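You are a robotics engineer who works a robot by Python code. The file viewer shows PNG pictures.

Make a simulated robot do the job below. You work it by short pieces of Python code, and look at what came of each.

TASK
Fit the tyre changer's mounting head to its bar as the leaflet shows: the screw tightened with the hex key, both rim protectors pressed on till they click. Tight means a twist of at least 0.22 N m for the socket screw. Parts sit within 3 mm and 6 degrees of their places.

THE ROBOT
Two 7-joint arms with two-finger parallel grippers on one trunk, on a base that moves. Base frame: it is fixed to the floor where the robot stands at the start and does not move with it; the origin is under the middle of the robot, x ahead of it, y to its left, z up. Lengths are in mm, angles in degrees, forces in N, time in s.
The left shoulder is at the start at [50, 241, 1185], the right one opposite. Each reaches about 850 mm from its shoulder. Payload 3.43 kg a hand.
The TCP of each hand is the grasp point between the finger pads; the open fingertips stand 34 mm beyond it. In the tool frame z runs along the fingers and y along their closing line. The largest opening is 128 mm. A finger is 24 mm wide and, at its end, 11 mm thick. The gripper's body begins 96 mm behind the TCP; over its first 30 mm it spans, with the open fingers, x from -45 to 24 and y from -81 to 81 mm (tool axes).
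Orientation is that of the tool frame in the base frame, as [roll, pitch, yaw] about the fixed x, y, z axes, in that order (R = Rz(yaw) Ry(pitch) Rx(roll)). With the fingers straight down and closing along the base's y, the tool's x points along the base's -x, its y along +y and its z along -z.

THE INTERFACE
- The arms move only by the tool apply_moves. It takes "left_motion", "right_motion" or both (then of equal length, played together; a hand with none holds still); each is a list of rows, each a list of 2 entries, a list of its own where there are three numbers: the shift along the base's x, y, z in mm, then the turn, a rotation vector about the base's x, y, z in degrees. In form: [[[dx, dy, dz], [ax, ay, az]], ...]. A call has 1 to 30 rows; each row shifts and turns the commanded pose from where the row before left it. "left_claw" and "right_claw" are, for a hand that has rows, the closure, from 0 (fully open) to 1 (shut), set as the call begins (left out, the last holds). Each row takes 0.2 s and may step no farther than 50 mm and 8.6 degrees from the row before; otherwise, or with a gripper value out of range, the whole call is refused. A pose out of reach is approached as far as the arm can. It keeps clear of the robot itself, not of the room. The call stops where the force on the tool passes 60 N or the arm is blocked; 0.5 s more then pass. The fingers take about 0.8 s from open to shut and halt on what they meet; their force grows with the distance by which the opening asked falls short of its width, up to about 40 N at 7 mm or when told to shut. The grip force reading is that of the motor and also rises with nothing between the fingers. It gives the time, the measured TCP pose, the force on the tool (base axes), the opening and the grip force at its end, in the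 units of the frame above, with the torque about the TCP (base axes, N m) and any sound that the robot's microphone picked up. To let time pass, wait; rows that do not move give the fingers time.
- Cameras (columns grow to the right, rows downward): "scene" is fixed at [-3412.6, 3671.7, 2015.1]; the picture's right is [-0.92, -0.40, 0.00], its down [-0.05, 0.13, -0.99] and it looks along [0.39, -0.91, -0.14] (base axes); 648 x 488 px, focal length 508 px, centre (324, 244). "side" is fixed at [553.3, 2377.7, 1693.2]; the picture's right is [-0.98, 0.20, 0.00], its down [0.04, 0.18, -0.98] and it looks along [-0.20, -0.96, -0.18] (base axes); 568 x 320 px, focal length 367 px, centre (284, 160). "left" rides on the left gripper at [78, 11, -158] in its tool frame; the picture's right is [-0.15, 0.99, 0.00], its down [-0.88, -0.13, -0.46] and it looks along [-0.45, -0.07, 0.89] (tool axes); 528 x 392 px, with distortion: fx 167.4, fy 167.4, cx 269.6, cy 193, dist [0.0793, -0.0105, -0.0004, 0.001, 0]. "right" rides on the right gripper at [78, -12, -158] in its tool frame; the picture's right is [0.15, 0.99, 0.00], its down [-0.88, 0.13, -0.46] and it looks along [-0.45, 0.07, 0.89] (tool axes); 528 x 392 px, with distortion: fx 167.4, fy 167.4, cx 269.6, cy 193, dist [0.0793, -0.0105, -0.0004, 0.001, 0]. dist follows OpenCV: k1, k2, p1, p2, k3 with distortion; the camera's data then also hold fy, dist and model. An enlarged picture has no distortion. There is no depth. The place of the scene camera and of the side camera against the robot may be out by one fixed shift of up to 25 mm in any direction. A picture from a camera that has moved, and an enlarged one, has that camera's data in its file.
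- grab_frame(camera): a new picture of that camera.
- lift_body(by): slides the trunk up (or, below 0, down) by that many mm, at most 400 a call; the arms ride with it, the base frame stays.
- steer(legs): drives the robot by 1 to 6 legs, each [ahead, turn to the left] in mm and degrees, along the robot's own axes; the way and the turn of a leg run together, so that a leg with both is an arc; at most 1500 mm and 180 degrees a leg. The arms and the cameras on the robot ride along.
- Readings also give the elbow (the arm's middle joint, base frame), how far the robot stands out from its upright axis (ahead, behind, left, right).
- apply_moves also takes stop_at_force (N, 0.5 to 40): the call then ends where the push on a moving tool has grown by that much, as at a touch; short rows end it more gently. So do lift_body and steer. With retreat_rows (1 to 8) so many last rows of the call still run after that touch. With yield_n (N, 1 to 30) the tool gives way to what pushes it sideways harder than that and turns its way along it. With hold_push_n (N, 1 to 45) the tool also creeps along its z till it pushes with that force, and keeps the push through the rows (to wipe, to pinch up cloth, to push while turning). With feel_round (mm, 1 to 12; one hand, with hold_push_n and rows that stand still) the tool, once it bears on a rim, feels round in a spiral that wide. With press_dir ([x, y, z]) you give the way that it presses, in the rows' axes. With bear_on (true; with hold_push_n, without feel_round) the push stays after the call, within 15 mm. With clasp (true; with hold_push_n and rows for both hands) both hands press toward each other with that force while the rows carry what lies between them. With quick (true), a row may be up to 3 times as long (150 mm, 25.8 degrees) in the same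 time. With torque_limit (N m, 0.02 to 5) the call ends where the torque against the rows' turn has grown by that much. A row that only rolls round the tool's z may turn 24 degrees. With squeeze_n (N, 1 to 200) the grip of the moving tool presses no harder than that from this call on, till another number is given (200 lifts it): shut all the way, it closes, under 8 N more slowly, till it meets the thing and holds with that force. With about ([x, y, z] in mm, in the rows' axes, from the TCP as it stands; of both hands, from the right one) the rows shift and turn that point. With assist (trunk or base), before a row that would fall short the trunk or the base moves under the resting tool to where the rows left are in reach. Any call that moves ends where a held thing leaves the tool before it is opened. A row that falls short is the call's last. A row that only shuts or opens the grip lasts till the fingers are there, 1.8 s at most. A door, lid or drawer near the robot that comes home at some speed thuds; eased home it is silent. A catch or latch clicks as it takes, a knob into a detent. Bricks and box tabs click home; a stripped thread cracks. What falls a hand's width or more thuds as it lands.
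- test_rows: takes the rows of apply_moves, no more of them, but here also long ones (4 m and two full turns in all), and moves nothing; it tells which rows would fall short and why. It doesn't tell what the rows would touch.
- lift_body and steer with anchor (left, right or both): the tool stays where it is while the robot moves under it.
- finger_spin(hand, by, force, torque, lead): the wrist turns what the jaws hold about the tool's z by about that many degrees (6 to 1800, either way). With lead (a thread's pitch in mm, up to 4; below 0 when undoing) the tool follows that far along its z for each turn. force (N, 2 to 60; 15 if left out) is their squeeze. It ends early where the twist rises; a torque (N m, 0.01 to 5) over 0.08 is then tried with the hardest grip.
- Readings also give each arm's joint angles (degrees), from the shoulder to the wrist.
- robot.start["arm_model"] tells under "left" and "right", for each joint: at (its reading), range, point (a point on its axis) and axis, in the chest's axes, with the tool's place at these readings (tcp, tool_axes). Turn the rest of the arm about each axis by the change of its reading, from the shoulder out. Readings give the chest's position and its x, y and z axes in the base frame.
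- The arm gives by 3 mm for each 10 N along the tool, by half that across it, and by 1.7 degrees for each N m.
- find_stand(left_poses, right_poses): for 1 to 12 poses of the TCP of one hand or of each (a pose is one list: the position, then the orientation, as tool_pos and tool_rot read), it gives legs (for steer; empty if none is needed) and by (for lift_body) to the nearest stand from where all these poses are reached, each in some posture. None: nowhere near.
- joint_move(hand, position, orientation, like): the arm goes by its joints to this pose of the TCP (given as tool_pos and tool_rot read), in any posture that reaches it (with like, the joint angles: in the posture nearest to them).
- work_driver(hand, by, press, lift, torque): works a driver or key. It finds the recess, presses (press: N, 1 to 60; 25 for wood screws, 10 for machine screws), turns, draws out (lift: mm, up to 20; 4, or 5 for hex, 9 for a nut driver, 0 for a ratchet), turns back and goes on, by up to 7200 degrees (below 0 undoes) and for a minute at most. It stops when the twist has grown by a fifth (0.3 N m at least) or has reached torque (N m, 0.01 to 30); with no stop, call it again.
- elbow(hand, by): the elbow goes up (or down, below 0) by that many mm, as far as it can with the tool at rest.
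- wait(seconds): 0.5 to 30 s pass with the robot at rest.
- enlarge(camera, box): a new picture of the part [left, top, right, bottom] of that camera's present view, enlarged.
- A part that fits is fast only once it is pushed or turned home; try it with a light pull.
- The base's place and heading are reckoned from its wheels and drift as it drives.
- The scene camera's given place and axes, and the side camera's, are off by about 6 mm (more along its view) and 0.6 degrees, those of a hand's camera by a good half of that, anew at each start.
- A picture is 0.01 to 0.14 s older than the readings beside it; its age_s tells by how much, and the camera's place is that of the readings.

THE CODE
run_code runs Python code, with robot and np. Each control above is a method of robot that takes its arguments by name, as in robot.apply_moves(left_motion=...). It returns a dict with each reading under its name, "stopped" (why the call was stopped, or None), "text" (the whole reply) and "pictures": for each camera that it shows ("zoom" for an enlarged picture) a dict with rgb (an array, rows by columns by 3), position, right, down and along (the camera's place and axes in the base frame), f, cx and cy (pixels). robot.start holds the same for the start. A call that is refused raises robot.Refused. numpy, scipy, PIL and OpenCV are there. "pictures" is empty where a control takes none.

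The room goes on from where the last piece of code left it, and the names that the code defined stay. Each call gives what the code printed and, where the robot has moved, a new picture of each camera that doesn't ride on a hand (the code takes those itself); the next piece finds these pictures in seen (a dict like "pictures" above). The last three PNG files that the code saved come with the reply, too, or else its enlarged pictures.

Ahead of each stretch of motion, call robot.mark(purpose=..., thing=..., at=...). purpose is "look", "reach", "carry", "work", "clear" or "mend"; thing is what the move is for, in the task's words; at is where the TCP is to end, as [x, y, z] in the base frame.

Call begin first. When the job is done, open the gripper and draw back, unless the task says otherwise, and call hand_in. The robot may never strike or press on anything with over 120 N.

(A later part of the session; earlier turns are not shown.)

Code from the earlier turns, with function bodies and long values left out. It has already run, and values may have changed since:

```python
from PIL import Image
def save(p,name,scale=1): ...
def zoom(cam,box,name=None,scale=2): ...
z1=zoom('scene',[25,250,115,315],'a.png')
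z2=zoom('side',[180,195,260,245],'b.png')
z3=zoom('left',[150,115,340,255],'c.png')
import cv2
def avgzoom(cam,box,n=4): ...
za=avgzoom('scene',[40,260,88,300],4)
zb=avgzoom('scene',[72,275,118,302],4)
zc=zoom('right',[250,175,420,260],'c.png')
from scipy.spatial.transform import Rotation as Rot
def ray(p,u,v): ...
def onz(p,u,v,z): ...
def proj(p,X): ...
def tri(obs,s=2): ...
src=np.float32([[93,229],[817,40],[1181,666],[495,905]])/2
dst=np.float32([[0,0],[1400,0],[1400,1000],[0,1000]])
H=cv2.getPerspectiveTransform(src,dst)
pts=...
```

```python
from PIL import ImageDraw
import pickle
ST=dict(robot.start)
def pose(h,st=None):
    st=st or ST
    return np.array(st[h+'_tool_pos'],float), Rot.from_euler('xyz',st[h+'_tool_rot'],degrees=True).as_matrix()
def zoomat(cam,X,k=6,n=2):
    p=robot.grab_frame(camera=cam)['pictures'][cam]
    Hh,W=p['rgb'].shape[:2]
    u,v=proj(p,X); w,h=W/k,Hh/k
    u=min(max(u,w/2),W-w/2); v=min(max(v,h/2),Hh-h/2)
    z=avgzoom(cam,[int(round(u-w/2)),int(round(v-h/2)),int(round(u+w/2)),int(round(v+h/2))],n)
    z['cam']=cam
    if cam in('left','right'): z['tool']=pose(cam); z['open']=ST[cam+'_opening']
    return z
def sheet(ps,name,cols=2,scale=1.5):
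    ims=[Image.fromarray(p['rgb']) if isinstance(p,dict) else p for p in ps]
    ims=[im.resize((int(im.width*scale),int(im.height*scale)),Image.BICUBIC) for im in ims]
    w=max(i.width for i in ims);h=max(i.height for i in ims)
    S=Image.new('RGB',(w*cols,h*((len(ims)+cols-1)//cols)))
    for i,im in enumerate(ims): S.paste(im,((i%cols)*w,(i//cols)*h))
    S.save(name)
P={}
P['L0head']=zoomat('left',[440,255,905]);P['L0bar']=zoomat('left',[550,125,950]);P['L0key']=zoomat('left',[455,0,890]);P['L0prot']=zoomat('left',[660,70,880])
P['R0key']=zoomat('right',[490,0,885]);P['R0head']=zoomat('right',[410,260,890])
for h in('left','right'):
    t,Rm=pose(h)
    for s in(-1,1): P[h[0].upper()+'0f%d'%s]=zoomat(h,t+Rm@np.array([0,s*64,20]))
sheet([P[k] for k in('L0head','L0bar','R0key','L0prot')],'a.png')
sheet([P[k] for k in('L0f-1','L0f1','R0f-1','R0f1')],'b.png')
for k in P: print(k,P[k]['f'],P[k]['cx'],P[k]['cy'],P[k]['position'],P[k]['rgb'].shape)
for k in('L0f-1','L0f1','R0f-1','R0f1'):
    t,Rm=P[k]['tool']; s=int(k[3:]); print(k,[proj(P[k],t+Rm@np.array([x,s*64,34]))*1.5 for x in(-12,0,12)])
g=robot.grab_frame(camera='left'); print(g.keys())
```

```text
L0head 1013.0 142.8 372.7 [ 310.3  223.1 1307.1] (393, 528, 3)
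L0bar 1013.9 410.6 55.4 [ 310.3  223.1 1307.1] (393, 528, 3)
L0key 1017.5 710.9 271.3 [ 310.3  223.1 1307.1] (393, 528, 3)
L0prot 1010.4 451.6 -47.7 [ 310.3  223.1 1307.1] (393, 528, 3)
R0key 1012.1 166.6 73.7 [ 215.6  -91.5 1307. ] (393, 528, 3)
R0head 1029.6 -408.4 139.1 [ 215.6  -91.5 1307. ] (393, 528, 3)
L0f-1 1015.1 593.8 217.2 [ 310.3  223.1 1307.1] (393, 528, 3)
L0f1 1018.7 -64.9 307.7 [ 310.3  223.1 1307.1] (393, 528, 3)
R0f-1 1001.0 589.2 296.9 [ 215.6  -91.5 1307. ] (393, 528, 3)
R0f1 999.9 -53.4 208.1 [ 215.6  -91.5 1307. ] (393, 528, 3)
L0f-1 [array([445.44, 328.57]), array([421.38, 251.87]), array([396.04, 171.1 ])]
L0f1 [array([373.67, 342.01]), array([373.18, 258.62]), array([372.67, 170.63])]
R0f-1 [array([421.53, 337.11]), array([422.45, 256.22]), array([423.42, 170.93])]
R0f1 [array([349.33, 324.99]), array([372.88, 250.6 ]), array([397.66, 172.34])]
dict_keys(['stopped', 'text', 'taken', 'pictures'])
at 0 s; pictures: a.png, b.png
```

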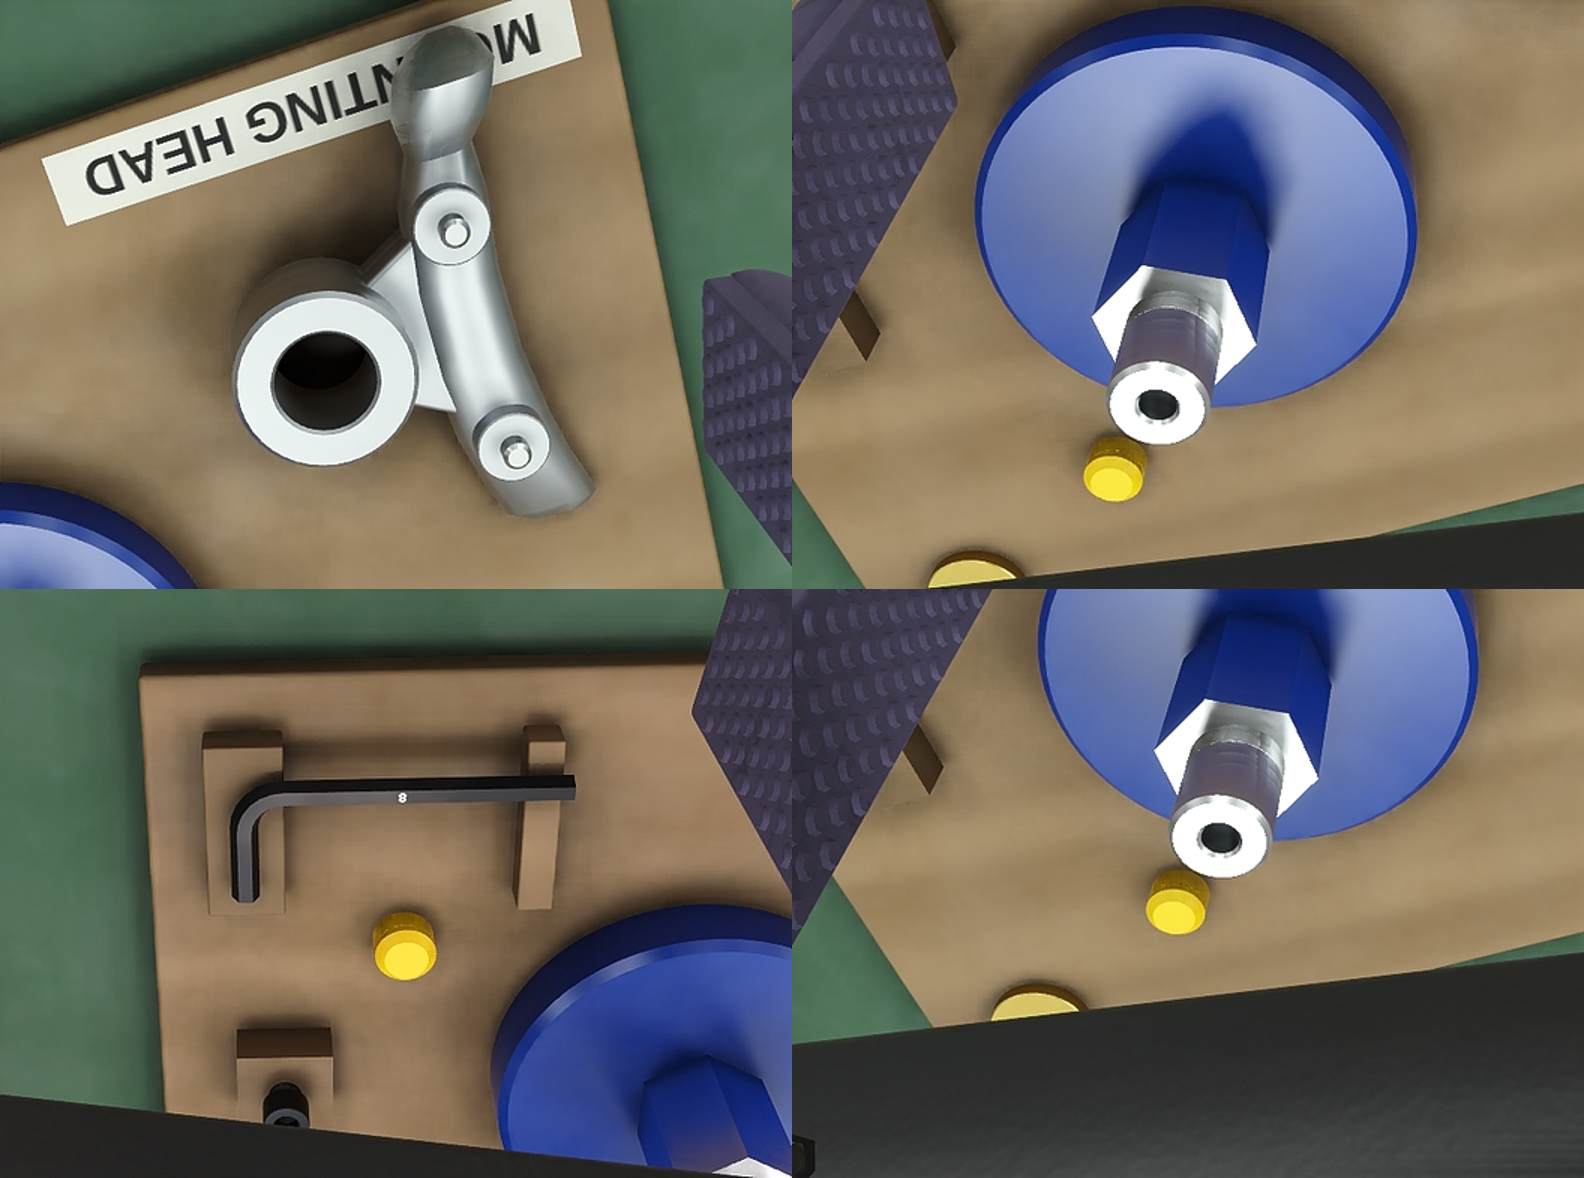

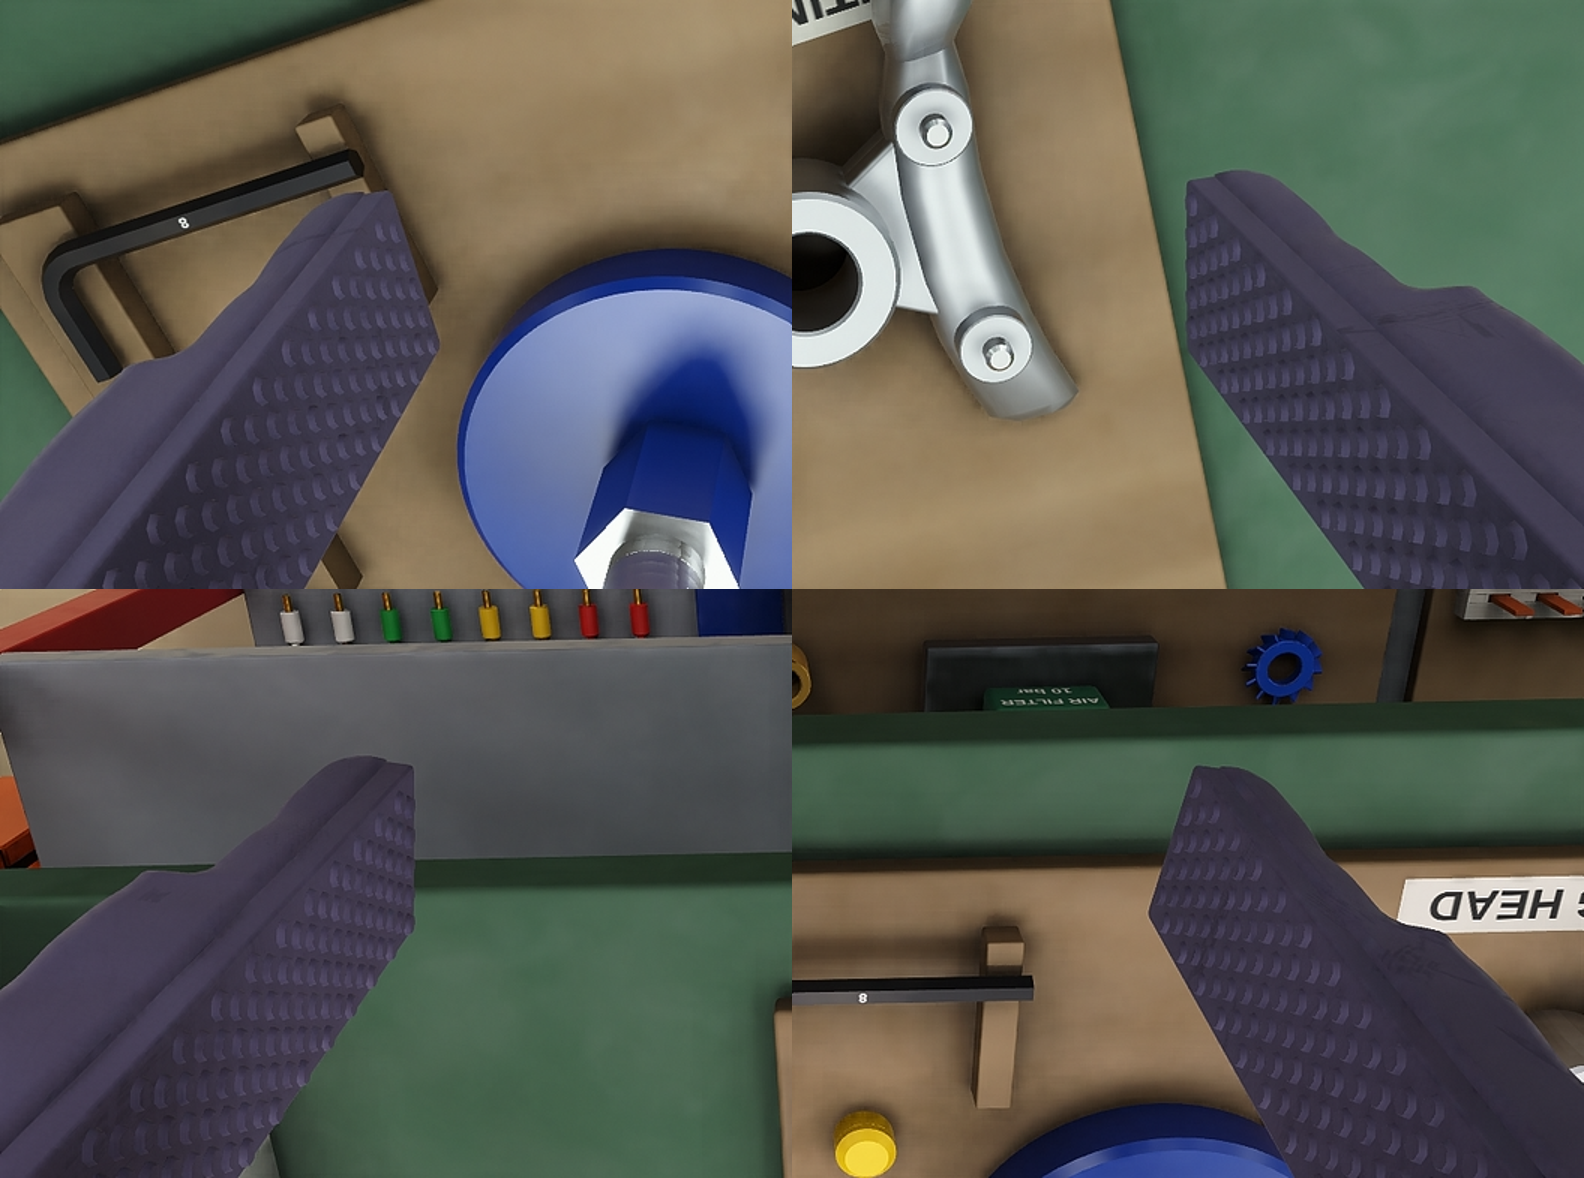

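```python
from scipy.optimize import least_squares
for z,c in((z3,'left'),(zc,'right')): z['cam']=c; z['tool']=pose(c); z['open']=128
z2['cam']='side'; zb['cam']='scene'; za['cam']='scene'; z1['cam']='scene'
P.update(z1=z1,z2=z2,z3=z3,zb=zb,zc=zc,za=za)
CAL={c:np.zeros(6) for c in('left','right','side','scene')}
def corr(p,cal=None):
    c=(cal or CAL)[p['cam']]
    B=np.stack([p['right'],p['down'],p['along']],1)
    B2=B@Rot.from_rotvec(np.radians(c[3:])).as_matrix()
    q=dict(p); q['position']=p['position']+B@c[:3]; q['right'],q['down'],q['along']=B2.T
    return q
OBS=[]  # name,pic,u,v,sigma
def ob(n,k,u,v,s=1,sig=1): OBS.append((n,k,u/s,v/s,sig))
for n,l in {'c_nr':[('z3',50,343),('zc',49,218),('z2',720,216)],'c_nl':[('z3',900,55),('zc',994,200),('z2',925,484),('z1',940,713)],
 'c_fl':[('z3',1012,627),('z2',225,585),('z1',516,686)],'c_fr':[('z2',122,290)],
 'stud1':[('zc',881,346),('z2',785,381),('zb',486,601)],'stud2':[('z2',644,401),('zb',308,591)],
 'bar':[('z2',484,156),('zb',538,265)],'boss':[('z2',702,361),('zb',498,571)],'protA':[('z2',279,318)],'protB':[('z2',565,262),('zb',894,478)]}.items():
    if n=='c_fr': continue
    for k,u,v in l: ob(n,k,u,v,2,1.5 if k=='zb' else 1)
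ob('stud1','L0head',456,235,1.5);ob('stud2','L0head',517,456,1.5);ob('boss','L0head',326,382,1.5)
ob('bar','L0bar',1158-792,406,1.5);ob('protA','L0bar',1113-792,483,1.5);ob('protB','R0key',405,958-589,1.5)
ob('k8','R0key',402.5,797.5-589,1.5);ob('k8','L0f-1',183.5,223,1.5)
ob('lab1','L0head',41,158,1.5);ob('lab2','L0head',67,225,1.5);ob('lab3','L0head',582,56,1.5)
ob('lab1','zc',633,220,2);ob('lab3','zc',971,212,2) if False else None
ob('lab3','zc',958,254,2)
FOB=[('L0f-1',-1,1,390/1.5,192/1.5),('L0f-1',-1,-1,439/1.5,345/1.5),('L0f1',1,1,395/1.5,181/1.5),('L0f1',1,-1,398/1.5,353/1.5),
('R0f-1',-1,1,413/1.5,177/1.5),('R0f-1',-1,-1,414/1.5,341/1.5),('R0f1',1,1,404/1.5,177/1.5),('R0f1',1,-1,357/1.5,325/1.5)]
W={}; FP=np.array([12,0.5,34.])
EXTRA=[]
def BA(verbose=True):
    global FP
    names=sorted({o[0] for o in OBS}); cams=list(CAL)
    for n in names:
        if n not in W:
            l=[(corr(P[k]),u,v) for m,k,u,v,s in OBS if m==n]
            W[n]=tri(l,1)[0] if len({tuple(q[0]['position']) for q in l})>1 else onz(*l[0],880)
    sts=sorted({(P[o[1]]['cam'],)+tuple(P[o[1]]['position']) for o in OBS if P[o[1]]['cam'] in('left','right')})
    x0=np.concatenate([CAL[c] for c in cams]+[FP]+[W[n] for n in names]+[np.zeros(6*len(sts))])
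    def unpack(x):
        cal={c:x[6*i:6*i+6] for i,c in enumerate(cams)}; fp=x[24:27]
        w={n:x[27+3*i:30+3*i] for i,n in enumerate(names)}; e=x[27+3*len(names):].reshape(-1,6)
        return cal,fp,w,e
    def res(x,show=False):
        cal,fp,w,e=unpack(x); r=[]; C={}
        def cc(k):
            if k not in C:
                p=P[k]; key=(p['cam'],)+tuple(p['position']); c=cal[p['cam']]
                if key in sts: c=c+e[sts.index(key)]
                C[k]=corr(p,{p['cam']:c})
            return C[k]
        for n,k,u,v,s in OBS:
            d=(proj(cc(k),w[n])-[u,v])/s; r+=list(d)
            if show and np.abs(d).max()>1.5: print('  big',n,k,d)
        for k,s,sx,u,v in FOB:
            t,Rm=P[k]['tool']; d=(proj(corr(P[k],cal),t+Rm@np.array([sx*fp[0],s*(P[k]['open']/2+fp[1]),fp[2]]))-[u,v])/2.5; r+=list(d)
            if show and np.abs(d).max()>1.5: print('  bigf',k,sx,d)
        for c in cams: r+=list(cal[c]/(np.array([3,3,5,.35,.35,.35]) if c in('left','right') else np.array([15,15,18,.6,.6,.6])))
        r+=list((fp-[12,.5,34])/[.5,.6,1]); r+=list((e/np.array([.4,.4,.4,.06,.06,.06])).ravel())
        for f in EXTRA: r+=list(f(w))
        return np.array(r)
    s=least_squares(res,x0,loss='soft_l1',f_scale=2); cal,fp,w,e=unpack(s.x); res(s.x,verbose)
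    sd=np.sqrt(np.diag(np.linalg.pinv(s.jac.T@s.jac))); cs,fs,ws,es=unpack(sd)
    CAL.update(cal); W.update(w); FP=fp
    if verbose:
        for c in cams: print(c,CAL[c],cs[c])
        print('FP',FP,'cost',s.cost)
        for n in names: print(n,W[n],ws[n])
EXTRA.append(lambda w:[(w[a][2]-w['c_nl'][2])/0.4 for a in('c_nr','c_fl','lab1','lab2','lab3')]+[(w['stud1'][2]-w['stud2'][2])/.5])
BA()
q=corr(P['L0bar'])
hx=[onz(q,(u-792)/1.5,v/1.5,W['bar'][2]-34) for u,v in[(1092,318),(1142,265),(1227,280),(1257,344)]]
c=(hx[0]+hx[3])/2; print(c,[ (round(np.degrees(np.arctan2(*(h-c)[1::-1])),1),round(np.linalg.norm(h-c),1)) for h in hx])
d=W['stud2']-W['stud1']; print('studs dir',np.degrees(np.arctan2(d[1],d[0])),np.linalg.norm(d)); d=(W['stud2']+W['stud1'])/2-W['boss']; print('front',np.degrees(np.arctan2(d[1],d[0])),d)
d=W['c_fl']-W['c_nl']; print('board',np.degrees(np.arctan2(d[1],d[0])),np.linalg.norm(d),np.linalg.norm(W['c_nl']-W['c_nr']))
```

```text
left [-0.67 -1.8   3.47  0.1  -0.12  0.21] [0.85 0.96 1.91 0.23 0.21 0.14]
right [ 0.43 -0.64  0.59 -0.05 -0.09  0.08] [0.81 0.99 1.95 0.23 0.19 0.14]
side [-1.18  2.73  0.05  0.01 -0.41  0.28] [ 7.57  7.4  10.46  0.16  0.19  0.21]
scene [-5.08 -1.35 -3.68 -0.16  0.29  0.21] [13.6  13.05 15.85  0.16  0.14  0.23]
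FP [11.74  0.78 33.74] cost 7.749874587149386
bar [557.66 118.09 981.6 ] [1.77 1.01 2.72]
boss [459.69 231.15 908.13] [1.38 0.96 2.76]
c_fl [676.66 368.94 872.29] [2.16 1.76 2.7 ]
c_nl [363.57 316.33 872.34] [1.34 1.34 2.69]
c_nr [433.14 -94.24 872.25] [1.54 1.36 2.71]
k8 [452.56  -7.65 893.6 ] [1.38 0.9  2.61]
lab1 [395.14 160.82 872.49] [1.28 0.91 2.7 ]
lab2 [414.85 164.15 872.34] [1.32 0.94 2.72]
lab3 [390.11 311.92 872.47] [1.32 1.23 2.72]
protA [661.87  63.84 886.78] [2.23 1.53 3.04]
protB [519.09   6.83 886.4 ] [1.73 0.97 2.88]
stud1 [423.57 269.36 909.23] [1.27 1.03 2.65]
stud2 [489.18 281.73 909.3 ] [1.46 1.11 2.66]
[558.13 117.81 947.6 ] [(np.float64(-109.6), np.float64(23.7)), (np.float64(-169.9), np.float64(23.8)), (np.float64(129.4), np.float64(23.7)), (np.float64(70.4), np.float64(23.7))]
studs dir 10.669961045607087 66.76335554742253
front 94.261990012654 [-3.31 44.39  1.13]
board 9.539301497754321 317.4821088939815 416.4196260198476
at 0 s; pictures: none, as the robot has not moved
```

```python
zs=zoom('side',[190,100,370,320],'a.png',2); zs['cam']='side'; print(zs['rgb'].shape,zs['f'])
q=corr(z2)
wash=onz(q,176/2,297/2,877); print('washer',wash)
print('screw',tri([(corr(zb),828,396),(corr(z2),440,217),(corr(zc),153,538)]))
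q=corr(zc); print('edge',[onz(q,u/2,v/2,860) for u,v in[(0,125),(1056,103)]])
fs=robot.find_stand(left_poses=[[460,231,925,180,0,100.7],[558,118,1050,180,0,190],[558,118,1000,180,0,190],[452,0,915,180,0,100]],
 right_poses=[[wash[0],wash[1],908,180,0,190],[558,118,1110,180,0,190],[558,118,1020,180,0,190],[662,64,910,180,0,190],[519,7,910,180,0,190],[510,148,1020,180,0,190]])
print(fs)
q=corr(zs); im=Image.open('a.png'); d=ImageDraw.Draw(im)
for x in (0,100,200,300):
    a=proj(q,[x,0,300])*2;b=proj(q,[x,0,1300])*2; d.line([tuple(a),tuple(b)],fill='yellow')
for zz in (600,860,1100):
    a=proj(q,[0,0,zz])*2;b=proj(q,[400,0,zz])*2; d.line([tuple(a),tuple(b)],fill='red')
im.save('a.png')
zoom('scene',[70,290,190,400],'b.png',2)
```

```text
(320, 568, 3) 533.4
washer [716.24  -8.32 877.  ]
screw (array([581.44, -24.89, 904.28]), [0.4, 0.6, 0.6])
edge [array([ 396.61, -120.9 ,  860.  ]), array([320.09, 330.55, 860.  ])]
{'stopped': None, 'text': 'legs: [[75.0, 0.0], [0.0, 15.0]]\nby: 0.0', 'legs': [[75.0, 0.0], [0.0, 15.0]], 'by': 0.0, 'pictures': {}}
at 0 s; pictures: scene, side, a.png, b.png
```

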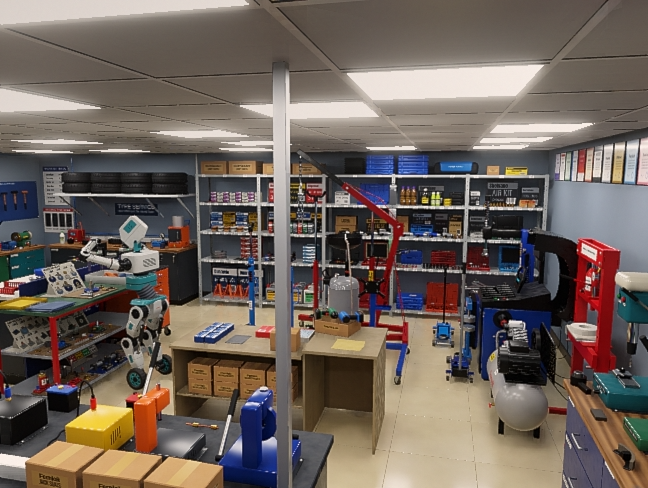

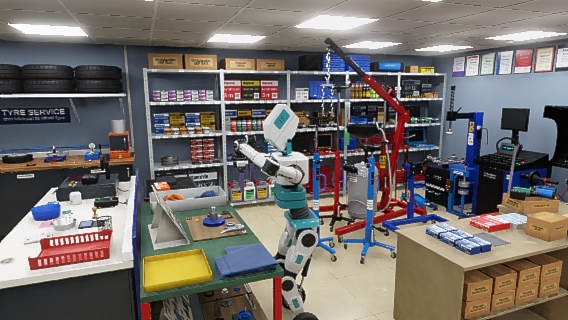

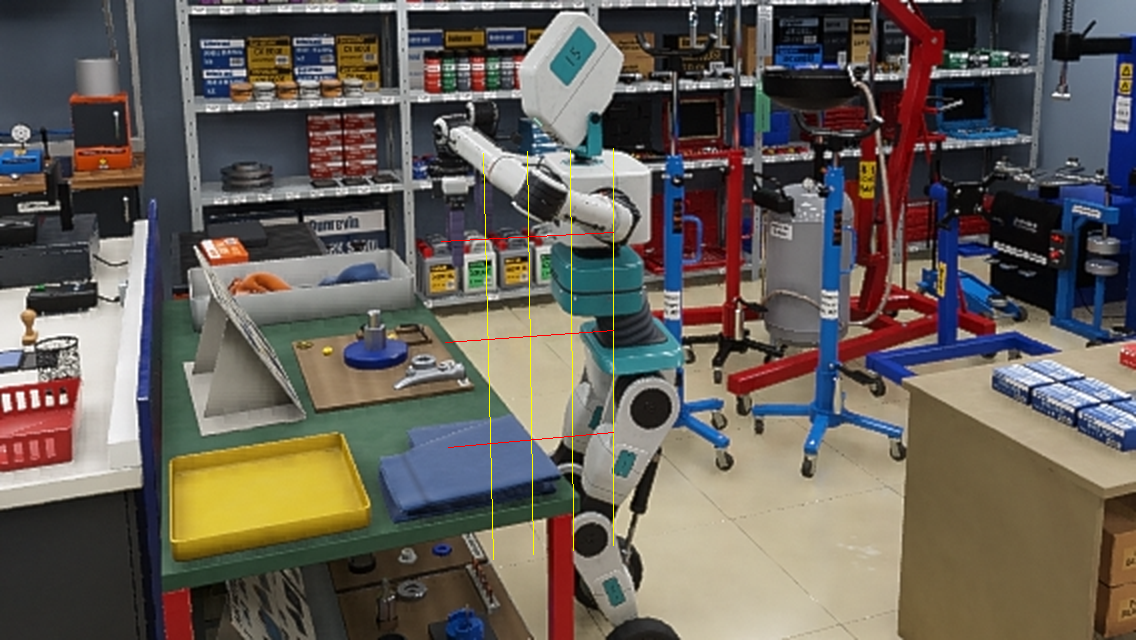

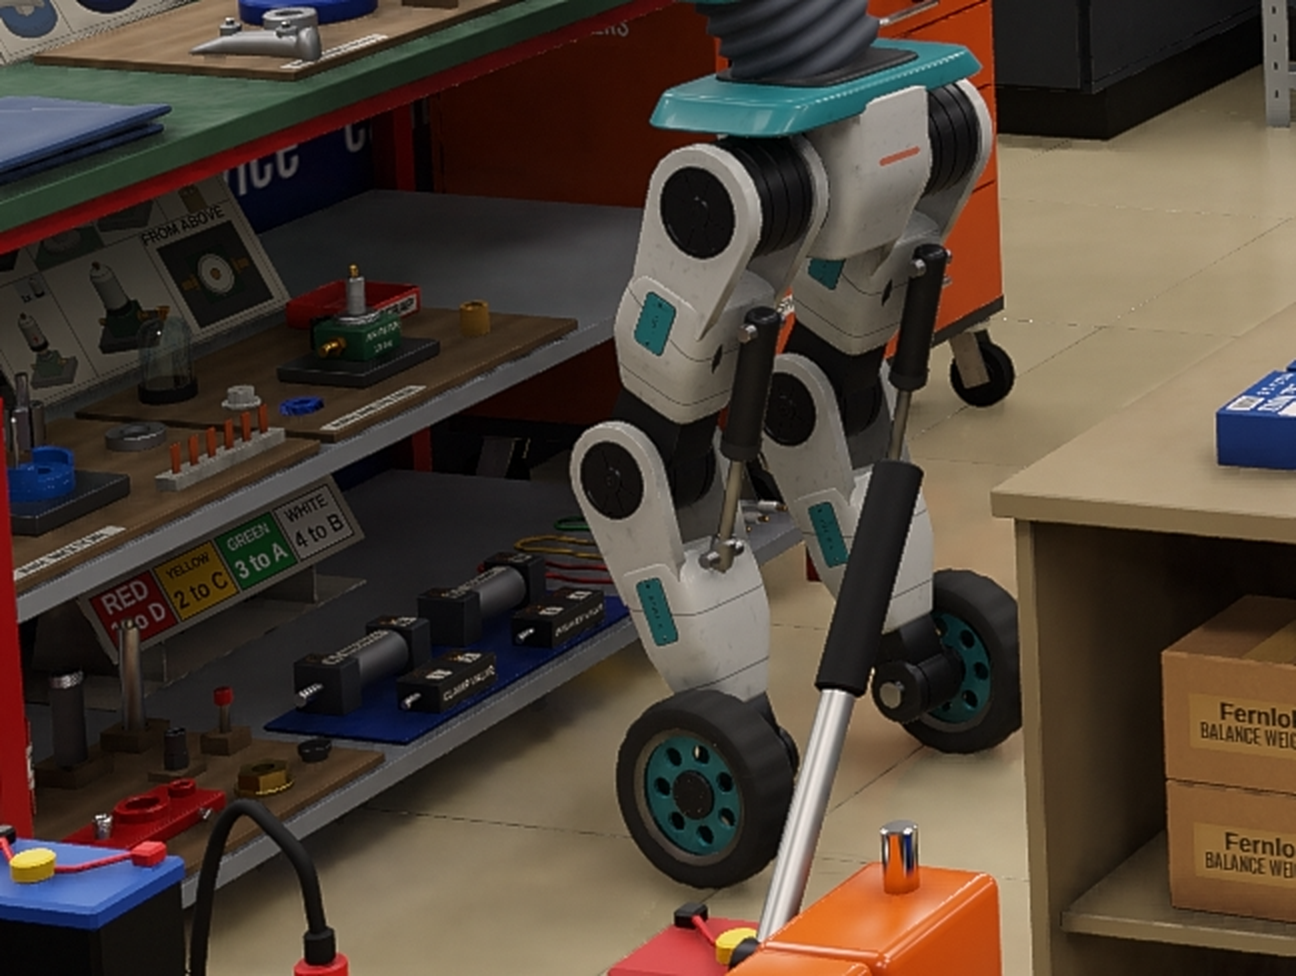

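```python
AM=robot.start['arm_model']
def fk(h,q):
    m=AM[h]; Rm=np.eye(3); t=np.zeros(3); pts=[]
    for i in range(7):
        p=np.array(m['point'][i]); a=np.array(m['axis'][i]); pts.append(Rm@p+t)
        Ri=Rot.from_rotvec(a/np.linalg.norm(a)*np.radians(q[i]-m['at'][i])).as_matrix()
        t=t+Rm@(p-Ri@p); Rm=Rm@Ri
    return Rm@np.array(m['tcp'])+t, Rm@np.array(m['tool_axes']).T, pts
def Rz(a): return Rot.from_euler('z',a,degrees=True).as_matrix()
def down(yaw): return Rot.from_euler('xyz',[180,0,yaw],degrees=True).as_matrix()
def ik(h,pos,Rm,chest,head,q0=None):
    m=AM[h]; lo,hi=np.array(m['range']).T; q0=np.clip(np.array(q0 if q0 is not None else m['at']),lo+.1,hi-.1)
    C=Rz(head); p=C.T@(np.array(pos)-chest); Rt=C.T@Rm
    def f(q):
        t,Rq,_=fk(h,q); return np.concatenate([t-p,Rot.from_matrix(Rq@Rt.T).as_rotvec()*300,1.0*((q-(lo+hi)/2)/((hi-lo)/2))**5])
    s=least_squares(f,q0,bounds=(lo,hi)); return s.x,np.linalg.norm(s.fun[:6]),C@fk(h,s.x)[2][3]+chest
T=[('left',[460,231,925],100.7),('left',[558,118,1050],190),('left',[452,0,915],100),('left',[452,0,915],280),('right',[716,-8,908],190),('right',[558,118,1110],190),('right',[558,118,1020],190),('right',[519,7,910],190),('right',[510,148,1020],190)]
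for dx,dy,hd,dz in[(100,13,15,0),(120,15,15,0),(120,15,15,40),(120,10,10,0),(120,20,20,0)]:
    print(dx,dy,hd,dz)
    for h,p,y in T:
        q,e,el=ik(h,p,down(y),np.array([dx,dy,1185+dz]),hd); print('  ',h,p,q.round(0),round(e,1),el.round(0))
```

```text
100 13 15 0
   left [460, 231, 925] [  96.   35. -102.  112.   92.  -81.  -18.] 0.0 [ 301.  482. 1210.]
   left [558, 118, 1050] [ 111.    6. -101.   77.  113.  -87.   63.] 0.0 [ 363.  347. 1295.]
   left [452, 0, 915] [ 92.  -5. -98.  93.  92. -81.   3.] 0.0 [ 395.  292. 1195.]
   left [452, 0, 915] [ 121.  -16. -123.   93.  126.  -52.  172.] 0.0 [ 361.  227. 1326.]
   right [716, -8, 908] [  90.   23.  -99.   62.  -86.   82. -137.] 0.0 [ 520. -233. 1183.]
   right [558, 118, 1110] [ 122.   10. -106.   77.  -57.   88. -113.] 0.0 [ 475. -171. 1343.]
   right [558, 118, 1020] [ 110.   12. -104.   84.  -70.   83. -107.] 0.0 [ 503. -176. 1284.]
   right [519, 7, 910] [  94.   34. -102.  111.  -90.   80.  -98.] 0.0 [ 510. -289. 1200.]
   right [510, 148, 1020] [ 111.    7. -102.   87.  -69.   82.  -99.] 0.0 [ 497. -150. 1291.]
120 15 15 0
   left [460, 231, 925] [  96.   36. -102.  116.   91.  -81.  -15.] 0.0 [ 315.  490. 1210.]
   left [558, 118, 1050] [ 112.    8. -101.   83.  113.  -86.   67.] 0.0 [ 378.  358. 1299.]
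   left [452, 0, 915] [ 93.  -5. -98.  97.  92. -81.   7.] 0.0 [ 414.  295. 1197.]
   left [452, 0, 915] [ 126.  -19. -125.   97.  131.  -47.  172.] 0.0 [ 367.  212. 1346.]
   right [716, -8, 908] [  91.   26.  -99.   69.  -86.   82. -133.] 0.0 [ 538. -247. 1186.]
   right [558, 118, 1110] [ 123.   11. -105.   82.  -57.   87. -109.] 0.0 [ 493. -176. 1349.]
   right [558, 118, 1020] [ 111.   13. -103.   88.  -70.   82. -103.] 0.0 [ 522. -179. 1288.]
   right [519, 7, 910] [  94.   34. -102.  115.  -91.   80.  -94.] 0.0 [ 530. -288. 1201.]
   right [510, 148, 1020] [ 112.    7. -102.   91.  -69.   81.  -95.] 0.0 [ 516. -150. 1295.]
120 15 15 40
   left [460, 231, 925] [  89.   36. -101.  115.   84.  -80.  -15.] 0.0 [ 316.  489. 1216.]
   left [558, 118, 1050] [ 107.    8. -101.   85.  108.  -84.   69.] 0.0 [ 386.  363. 1313.]
   left [452, 0, 915] [ 85.  -5. -99.  96.  84. -82.   6.] 0.0 [ 413.  295. 1197.]
   left [452, 0, 915] [ 123.  -23. -131.   96.  131.  -41.  172.] 0.0 [ 373.  193. 1368.]
   right [716, -8, 908] [  86.   26.  -98.   67.  -90.   79. -133.] 0.0 [ 538. -244. 1200.]
   right [558, 118, 1110] [ 118.   12. -104.   85.  -62.   85. -106.] 0.0 [ 507. -178. 1364.]
   right [558, 118, 1020] [ 105.   13. -103.   90.  -76.   81. -101.] 0.0 [ 532. -179. 1298.]
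   right [519, 7, 910] [  87.   34. -102.  114.  -98.   79.  -94.] 0.0 [ 530. -287. 1207.]
   right [510, 148, 1020] [ 105.    8. -102.   92.  -75.   80.  -93.] 0.0 [ 526. -149. 1303.]
120 10 10 0
   left [460, 231, 925] [  96.   44. -102.  121.   90.  -81.  -13.] 0.0 [ 324.  496. 1206.]
   left [558, 118, 1050] [ 113.   16. -102.   89.  113.  -86.   70.] 0.0 [ 393.  369. 1301.]
   left [452, 0, 915] [  94.    1. -100.  102.   92.  -79.   11.] 0.0 [ 435.  295. 1206.]
   left [452, 0, 915] [ 130.  -16. -130.  102.  135.  -42.  172.] 0.0 [ 373.  196. 1365.]
   right [716, -8, 908] [  90.   16.  -99.   60.  -85.   82. -137.] 0.0 [ 521. -234. 1183.]
   right [558, 118, 1110] [ 122.    3. -104.   75.  -56.   88. -113.] 0.0 [ 473. -170. 1345.]
   right [558, 118, 1020] [ 110.    5. -102.   81.  -69.   83. -107.] 0.0 [ 502. -176. 1285.]
   right [519, 7, 910] [  95.   26. -102.  110.  -90.   79.  -97.] 0.0 [ 513. -288. 1203.]
   right [510, 148, 1020] [ 110.    0. -101.   84.  -68.   82.  -99.] 0.0 [ 495. -150. 1290.]
120 20 20 0
   left [460, 231, 925] [  97.   28. -102.  111.   92.  -80.  -17.] 0.0 [ 303.  482. 1213.]
   left [558, 118, 1050] [111.   0. -99.  76. 113. -87.  63.] 0.0 [ 363.  347. 1295.]
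   left [452, 0, 915] [ 91. -11. -97.  92.  90. -83.   3.] 0.0 [ 394.  293. 1186.]
   left [452, 0, 915] [ 121.  -21. -120.   92.  126.  -53.  172.] 0.0 [ 361.  229. 1323.]
   right [716, -8, 908] [  91.   36. -100.   77.  -87.   82. -129.] 0.0 [ 553. -257. 1187.]
   right [558, 118, 1110] [ 124.   19. -106.   89.  -58.   87. -105.] 0.0 [ 513. -179. 1349.]
   right [558, 118, 1020] [ 111.   21. -104.   95.  -71.   83.  -99.] 0.0 [ 542. -180. 1288.]
   right [519, 7, 910] [  94.   42. -102.  121.  -92.   80.  -91.] 0.0 [ 544. -288. 1197.]
   right [510, 148, 1020] [ 112.   15. -103.   98.  -69.   81.  -91.] 0.0 [ 537. -149. 1296.]
at 0 s; pictures: none, as the robot has not moved
```

```python
def upd(r,show=True):
    global ST
    ST={**ST,**{k:v for k,v in r.items() if k!='pictures'}}
    if show: print(r['text'])
    return r
for p in P.values(): p['epoch']=0
robot.mark(purpose='reach',thing='mounting head',at=[460,231,922])
r=upd(robot.steer(legs=[[115,14]]))
L=robot.grab_frame(camera='left')['pictures']['left']; R=robot.grab_frame(camera='right')['pictures']['right']
sheet([L,R],'a.png',2,1.6)
```

```text
clock: 5.1
left_tool_pos: [431.6, 295.4, 1150.7]
left_tool_rot: [-179.8, 0.0, -168.4]
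left_contact_force: [0.6, -0.1, 0.1]
left_torque: [0.02, 0.0, -0.01]
left_opening: 128.0
left_gripper_force: 0.1
left_joint angles: [118.3, 48.3, -86.8, 107.6, 116.1, -106.7, 63.8]
left_elbow: [241.7, 510.1, 1288.5]
right_tool_pos: [399.9, -10.7, 1147.7]
right_tool_rot: [180.0, 0.0, -168.5]
right_contact_force: [-0.5, -1.0, 0.4]
right_torque: [0.04, 0.01, 0.0]
right_opening: 128.1
right_gripper_force: 0.0
right_joint angles: [100.3, 22.7, -59.3, 116.9, -63.6, 115.2, -77.1]
right_elbow: [492.3, -261.1, 1247.0]
trunk travel left (down, up): [-357.0, 45.0]
robot x, y, heading: [91.6, 6.2, 11.7]
stands out: [432.0, 280.0, 522.0, 411.0]
chest position: [95.9, 9.3, 1185.9]
chest axes: [[0.9798, 0.1997, 0.0], [-0.1997, 0.9798, 0.0], [0.0, 0.0, 1.0]]
stops so far: 1
stopped in leg 1: the robot was blocked (the scanner: something stands in the base's way); the commanded pose is now the measured one
at 5 s; pictures: scene, side, a.png
```

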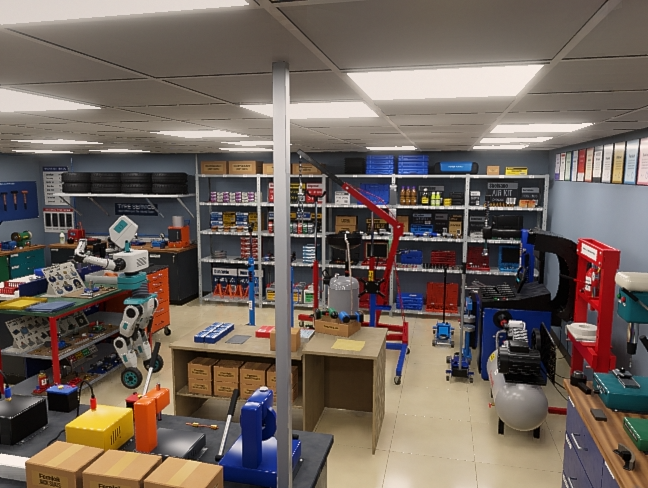

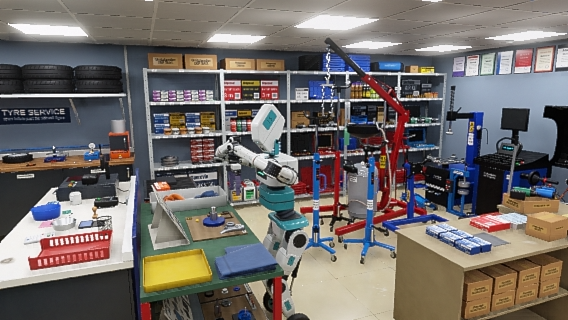

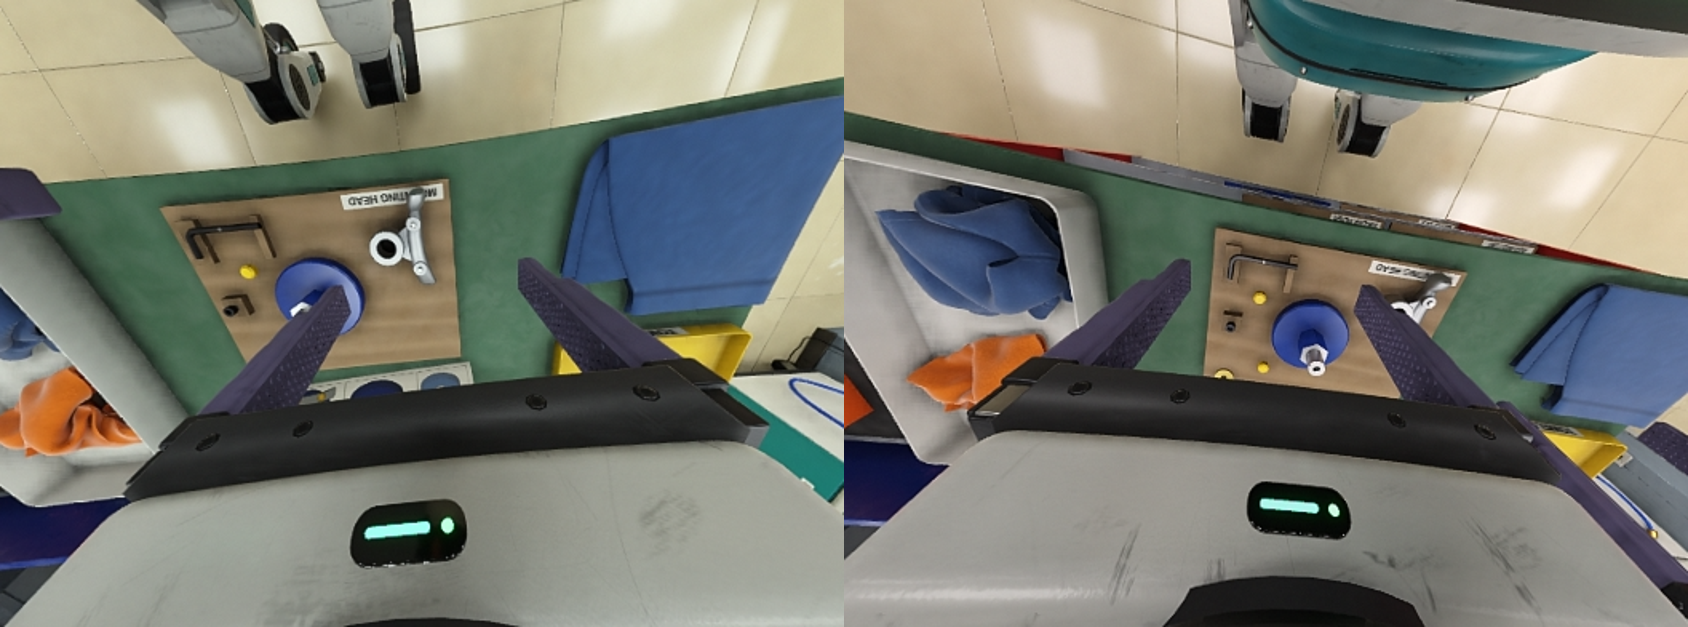

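```python
from scipy.ndimage import map_coordinates, gaussian_filter, gaussian_filter1d
def chest(): 
    a=np.array(ST['chest axes'][0]); return np.array(ST['chest position']),np.degrees(np.arctan2(a[1],a[0]))
for h,p,y in T:
    q,e,el=ik(h,p,down(y),*chest()); print('  ',h,p,q.round(0),round(e,1),el.round(0))
P['L1head']=zoomat('left',[430,240,890]);P['L1key']=zoomat('left',[510,0,890]);P['L1far']=zoomat('left',[680,260,872],4)
P['R1key']=zoomat('right',[500,-10,885]);P['R1bar']=zoomat('right',[620,70,900]);P['R1head']=zoomat('right',[410,250,890])
sheet([P[k] for k in('L1head','L1key','L1far','R1key','R1bar','R1head')],'a.png',2,1.5)
for h in('left','right'):
    t,Rm=pose(h); p=P[h[0].upper()+'1key']; print(Rm.T@(p['position']-t),(Rm.T@p['along'])*100,(Rm.T@p['right'])*100)
    p=P[h[0].upper()+'0key']; t,Rm=p['tool']; print(Rm.T@(p['position']-t),(Rm.T@p['along'])*100,(Rm.T@p['right'])*100)
```

```text
left [460, 231, 925] [  96.   40. -102.  114.   91.  -81.  -17.] 0.0 [ 305.  485. 1207.]
   left [558, 118, 1050] [ 112.   11. -102.   80.  112.  -87.   65.] 0.0 [ 370.  353. 1296.]
   left [452, 0, 915] [ 93.  -1. -99.  96.  93. -80.   5.] 0.0 [ 405.  293. 1201.]
   left [452, 0, 915] [ 123.  -14. -127.   96.  128.  -49.  172.] 0.0 [ 365.  218. 1339.]
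   right [716, -8, 908] [  89.   15.  -98.   53.  -85.   83. -141.] 0.0 [ 504. -218. 1179.]
   right [558, 118, 1110] [ 121.    4. -105.   71.  -57.   89. -116.] 0.0 [ 458. -165. 1339.]
   right [558, 118, 1020] [ 109.    6. -103.   78.  -69.   84. -110.] 0.0 [ 485. -173. 1281.]
   right [519, 7, 910] [  94.   28. -102.  106.  -89.   79. -101.] 0.0 [ 495. -287. 1202.]
   right [510, 148, 1020] [ 110.    2. -102.   81.  -69.   83. -102.] 0.0 [ 479. -149. 1287.]
[  77.2     9.79 -156.34] [-45.06  -6.39  89.04] [-14.59  98.93  -0.29]
[  76.2    12.03 -157.42] [-45.07  -6.39  89.04] [-14.43  98.95  -0.2 ]
[  76.78  -10.71 -158.1 ] [-45.22   6.69  88.94] [14.68 98.91  0.02]
[  78.2   -12.74 -158.84] [-44.97   6.85  89.06] [14.88 98.88 -0.09]
at 5 s; pictures: a.png
```

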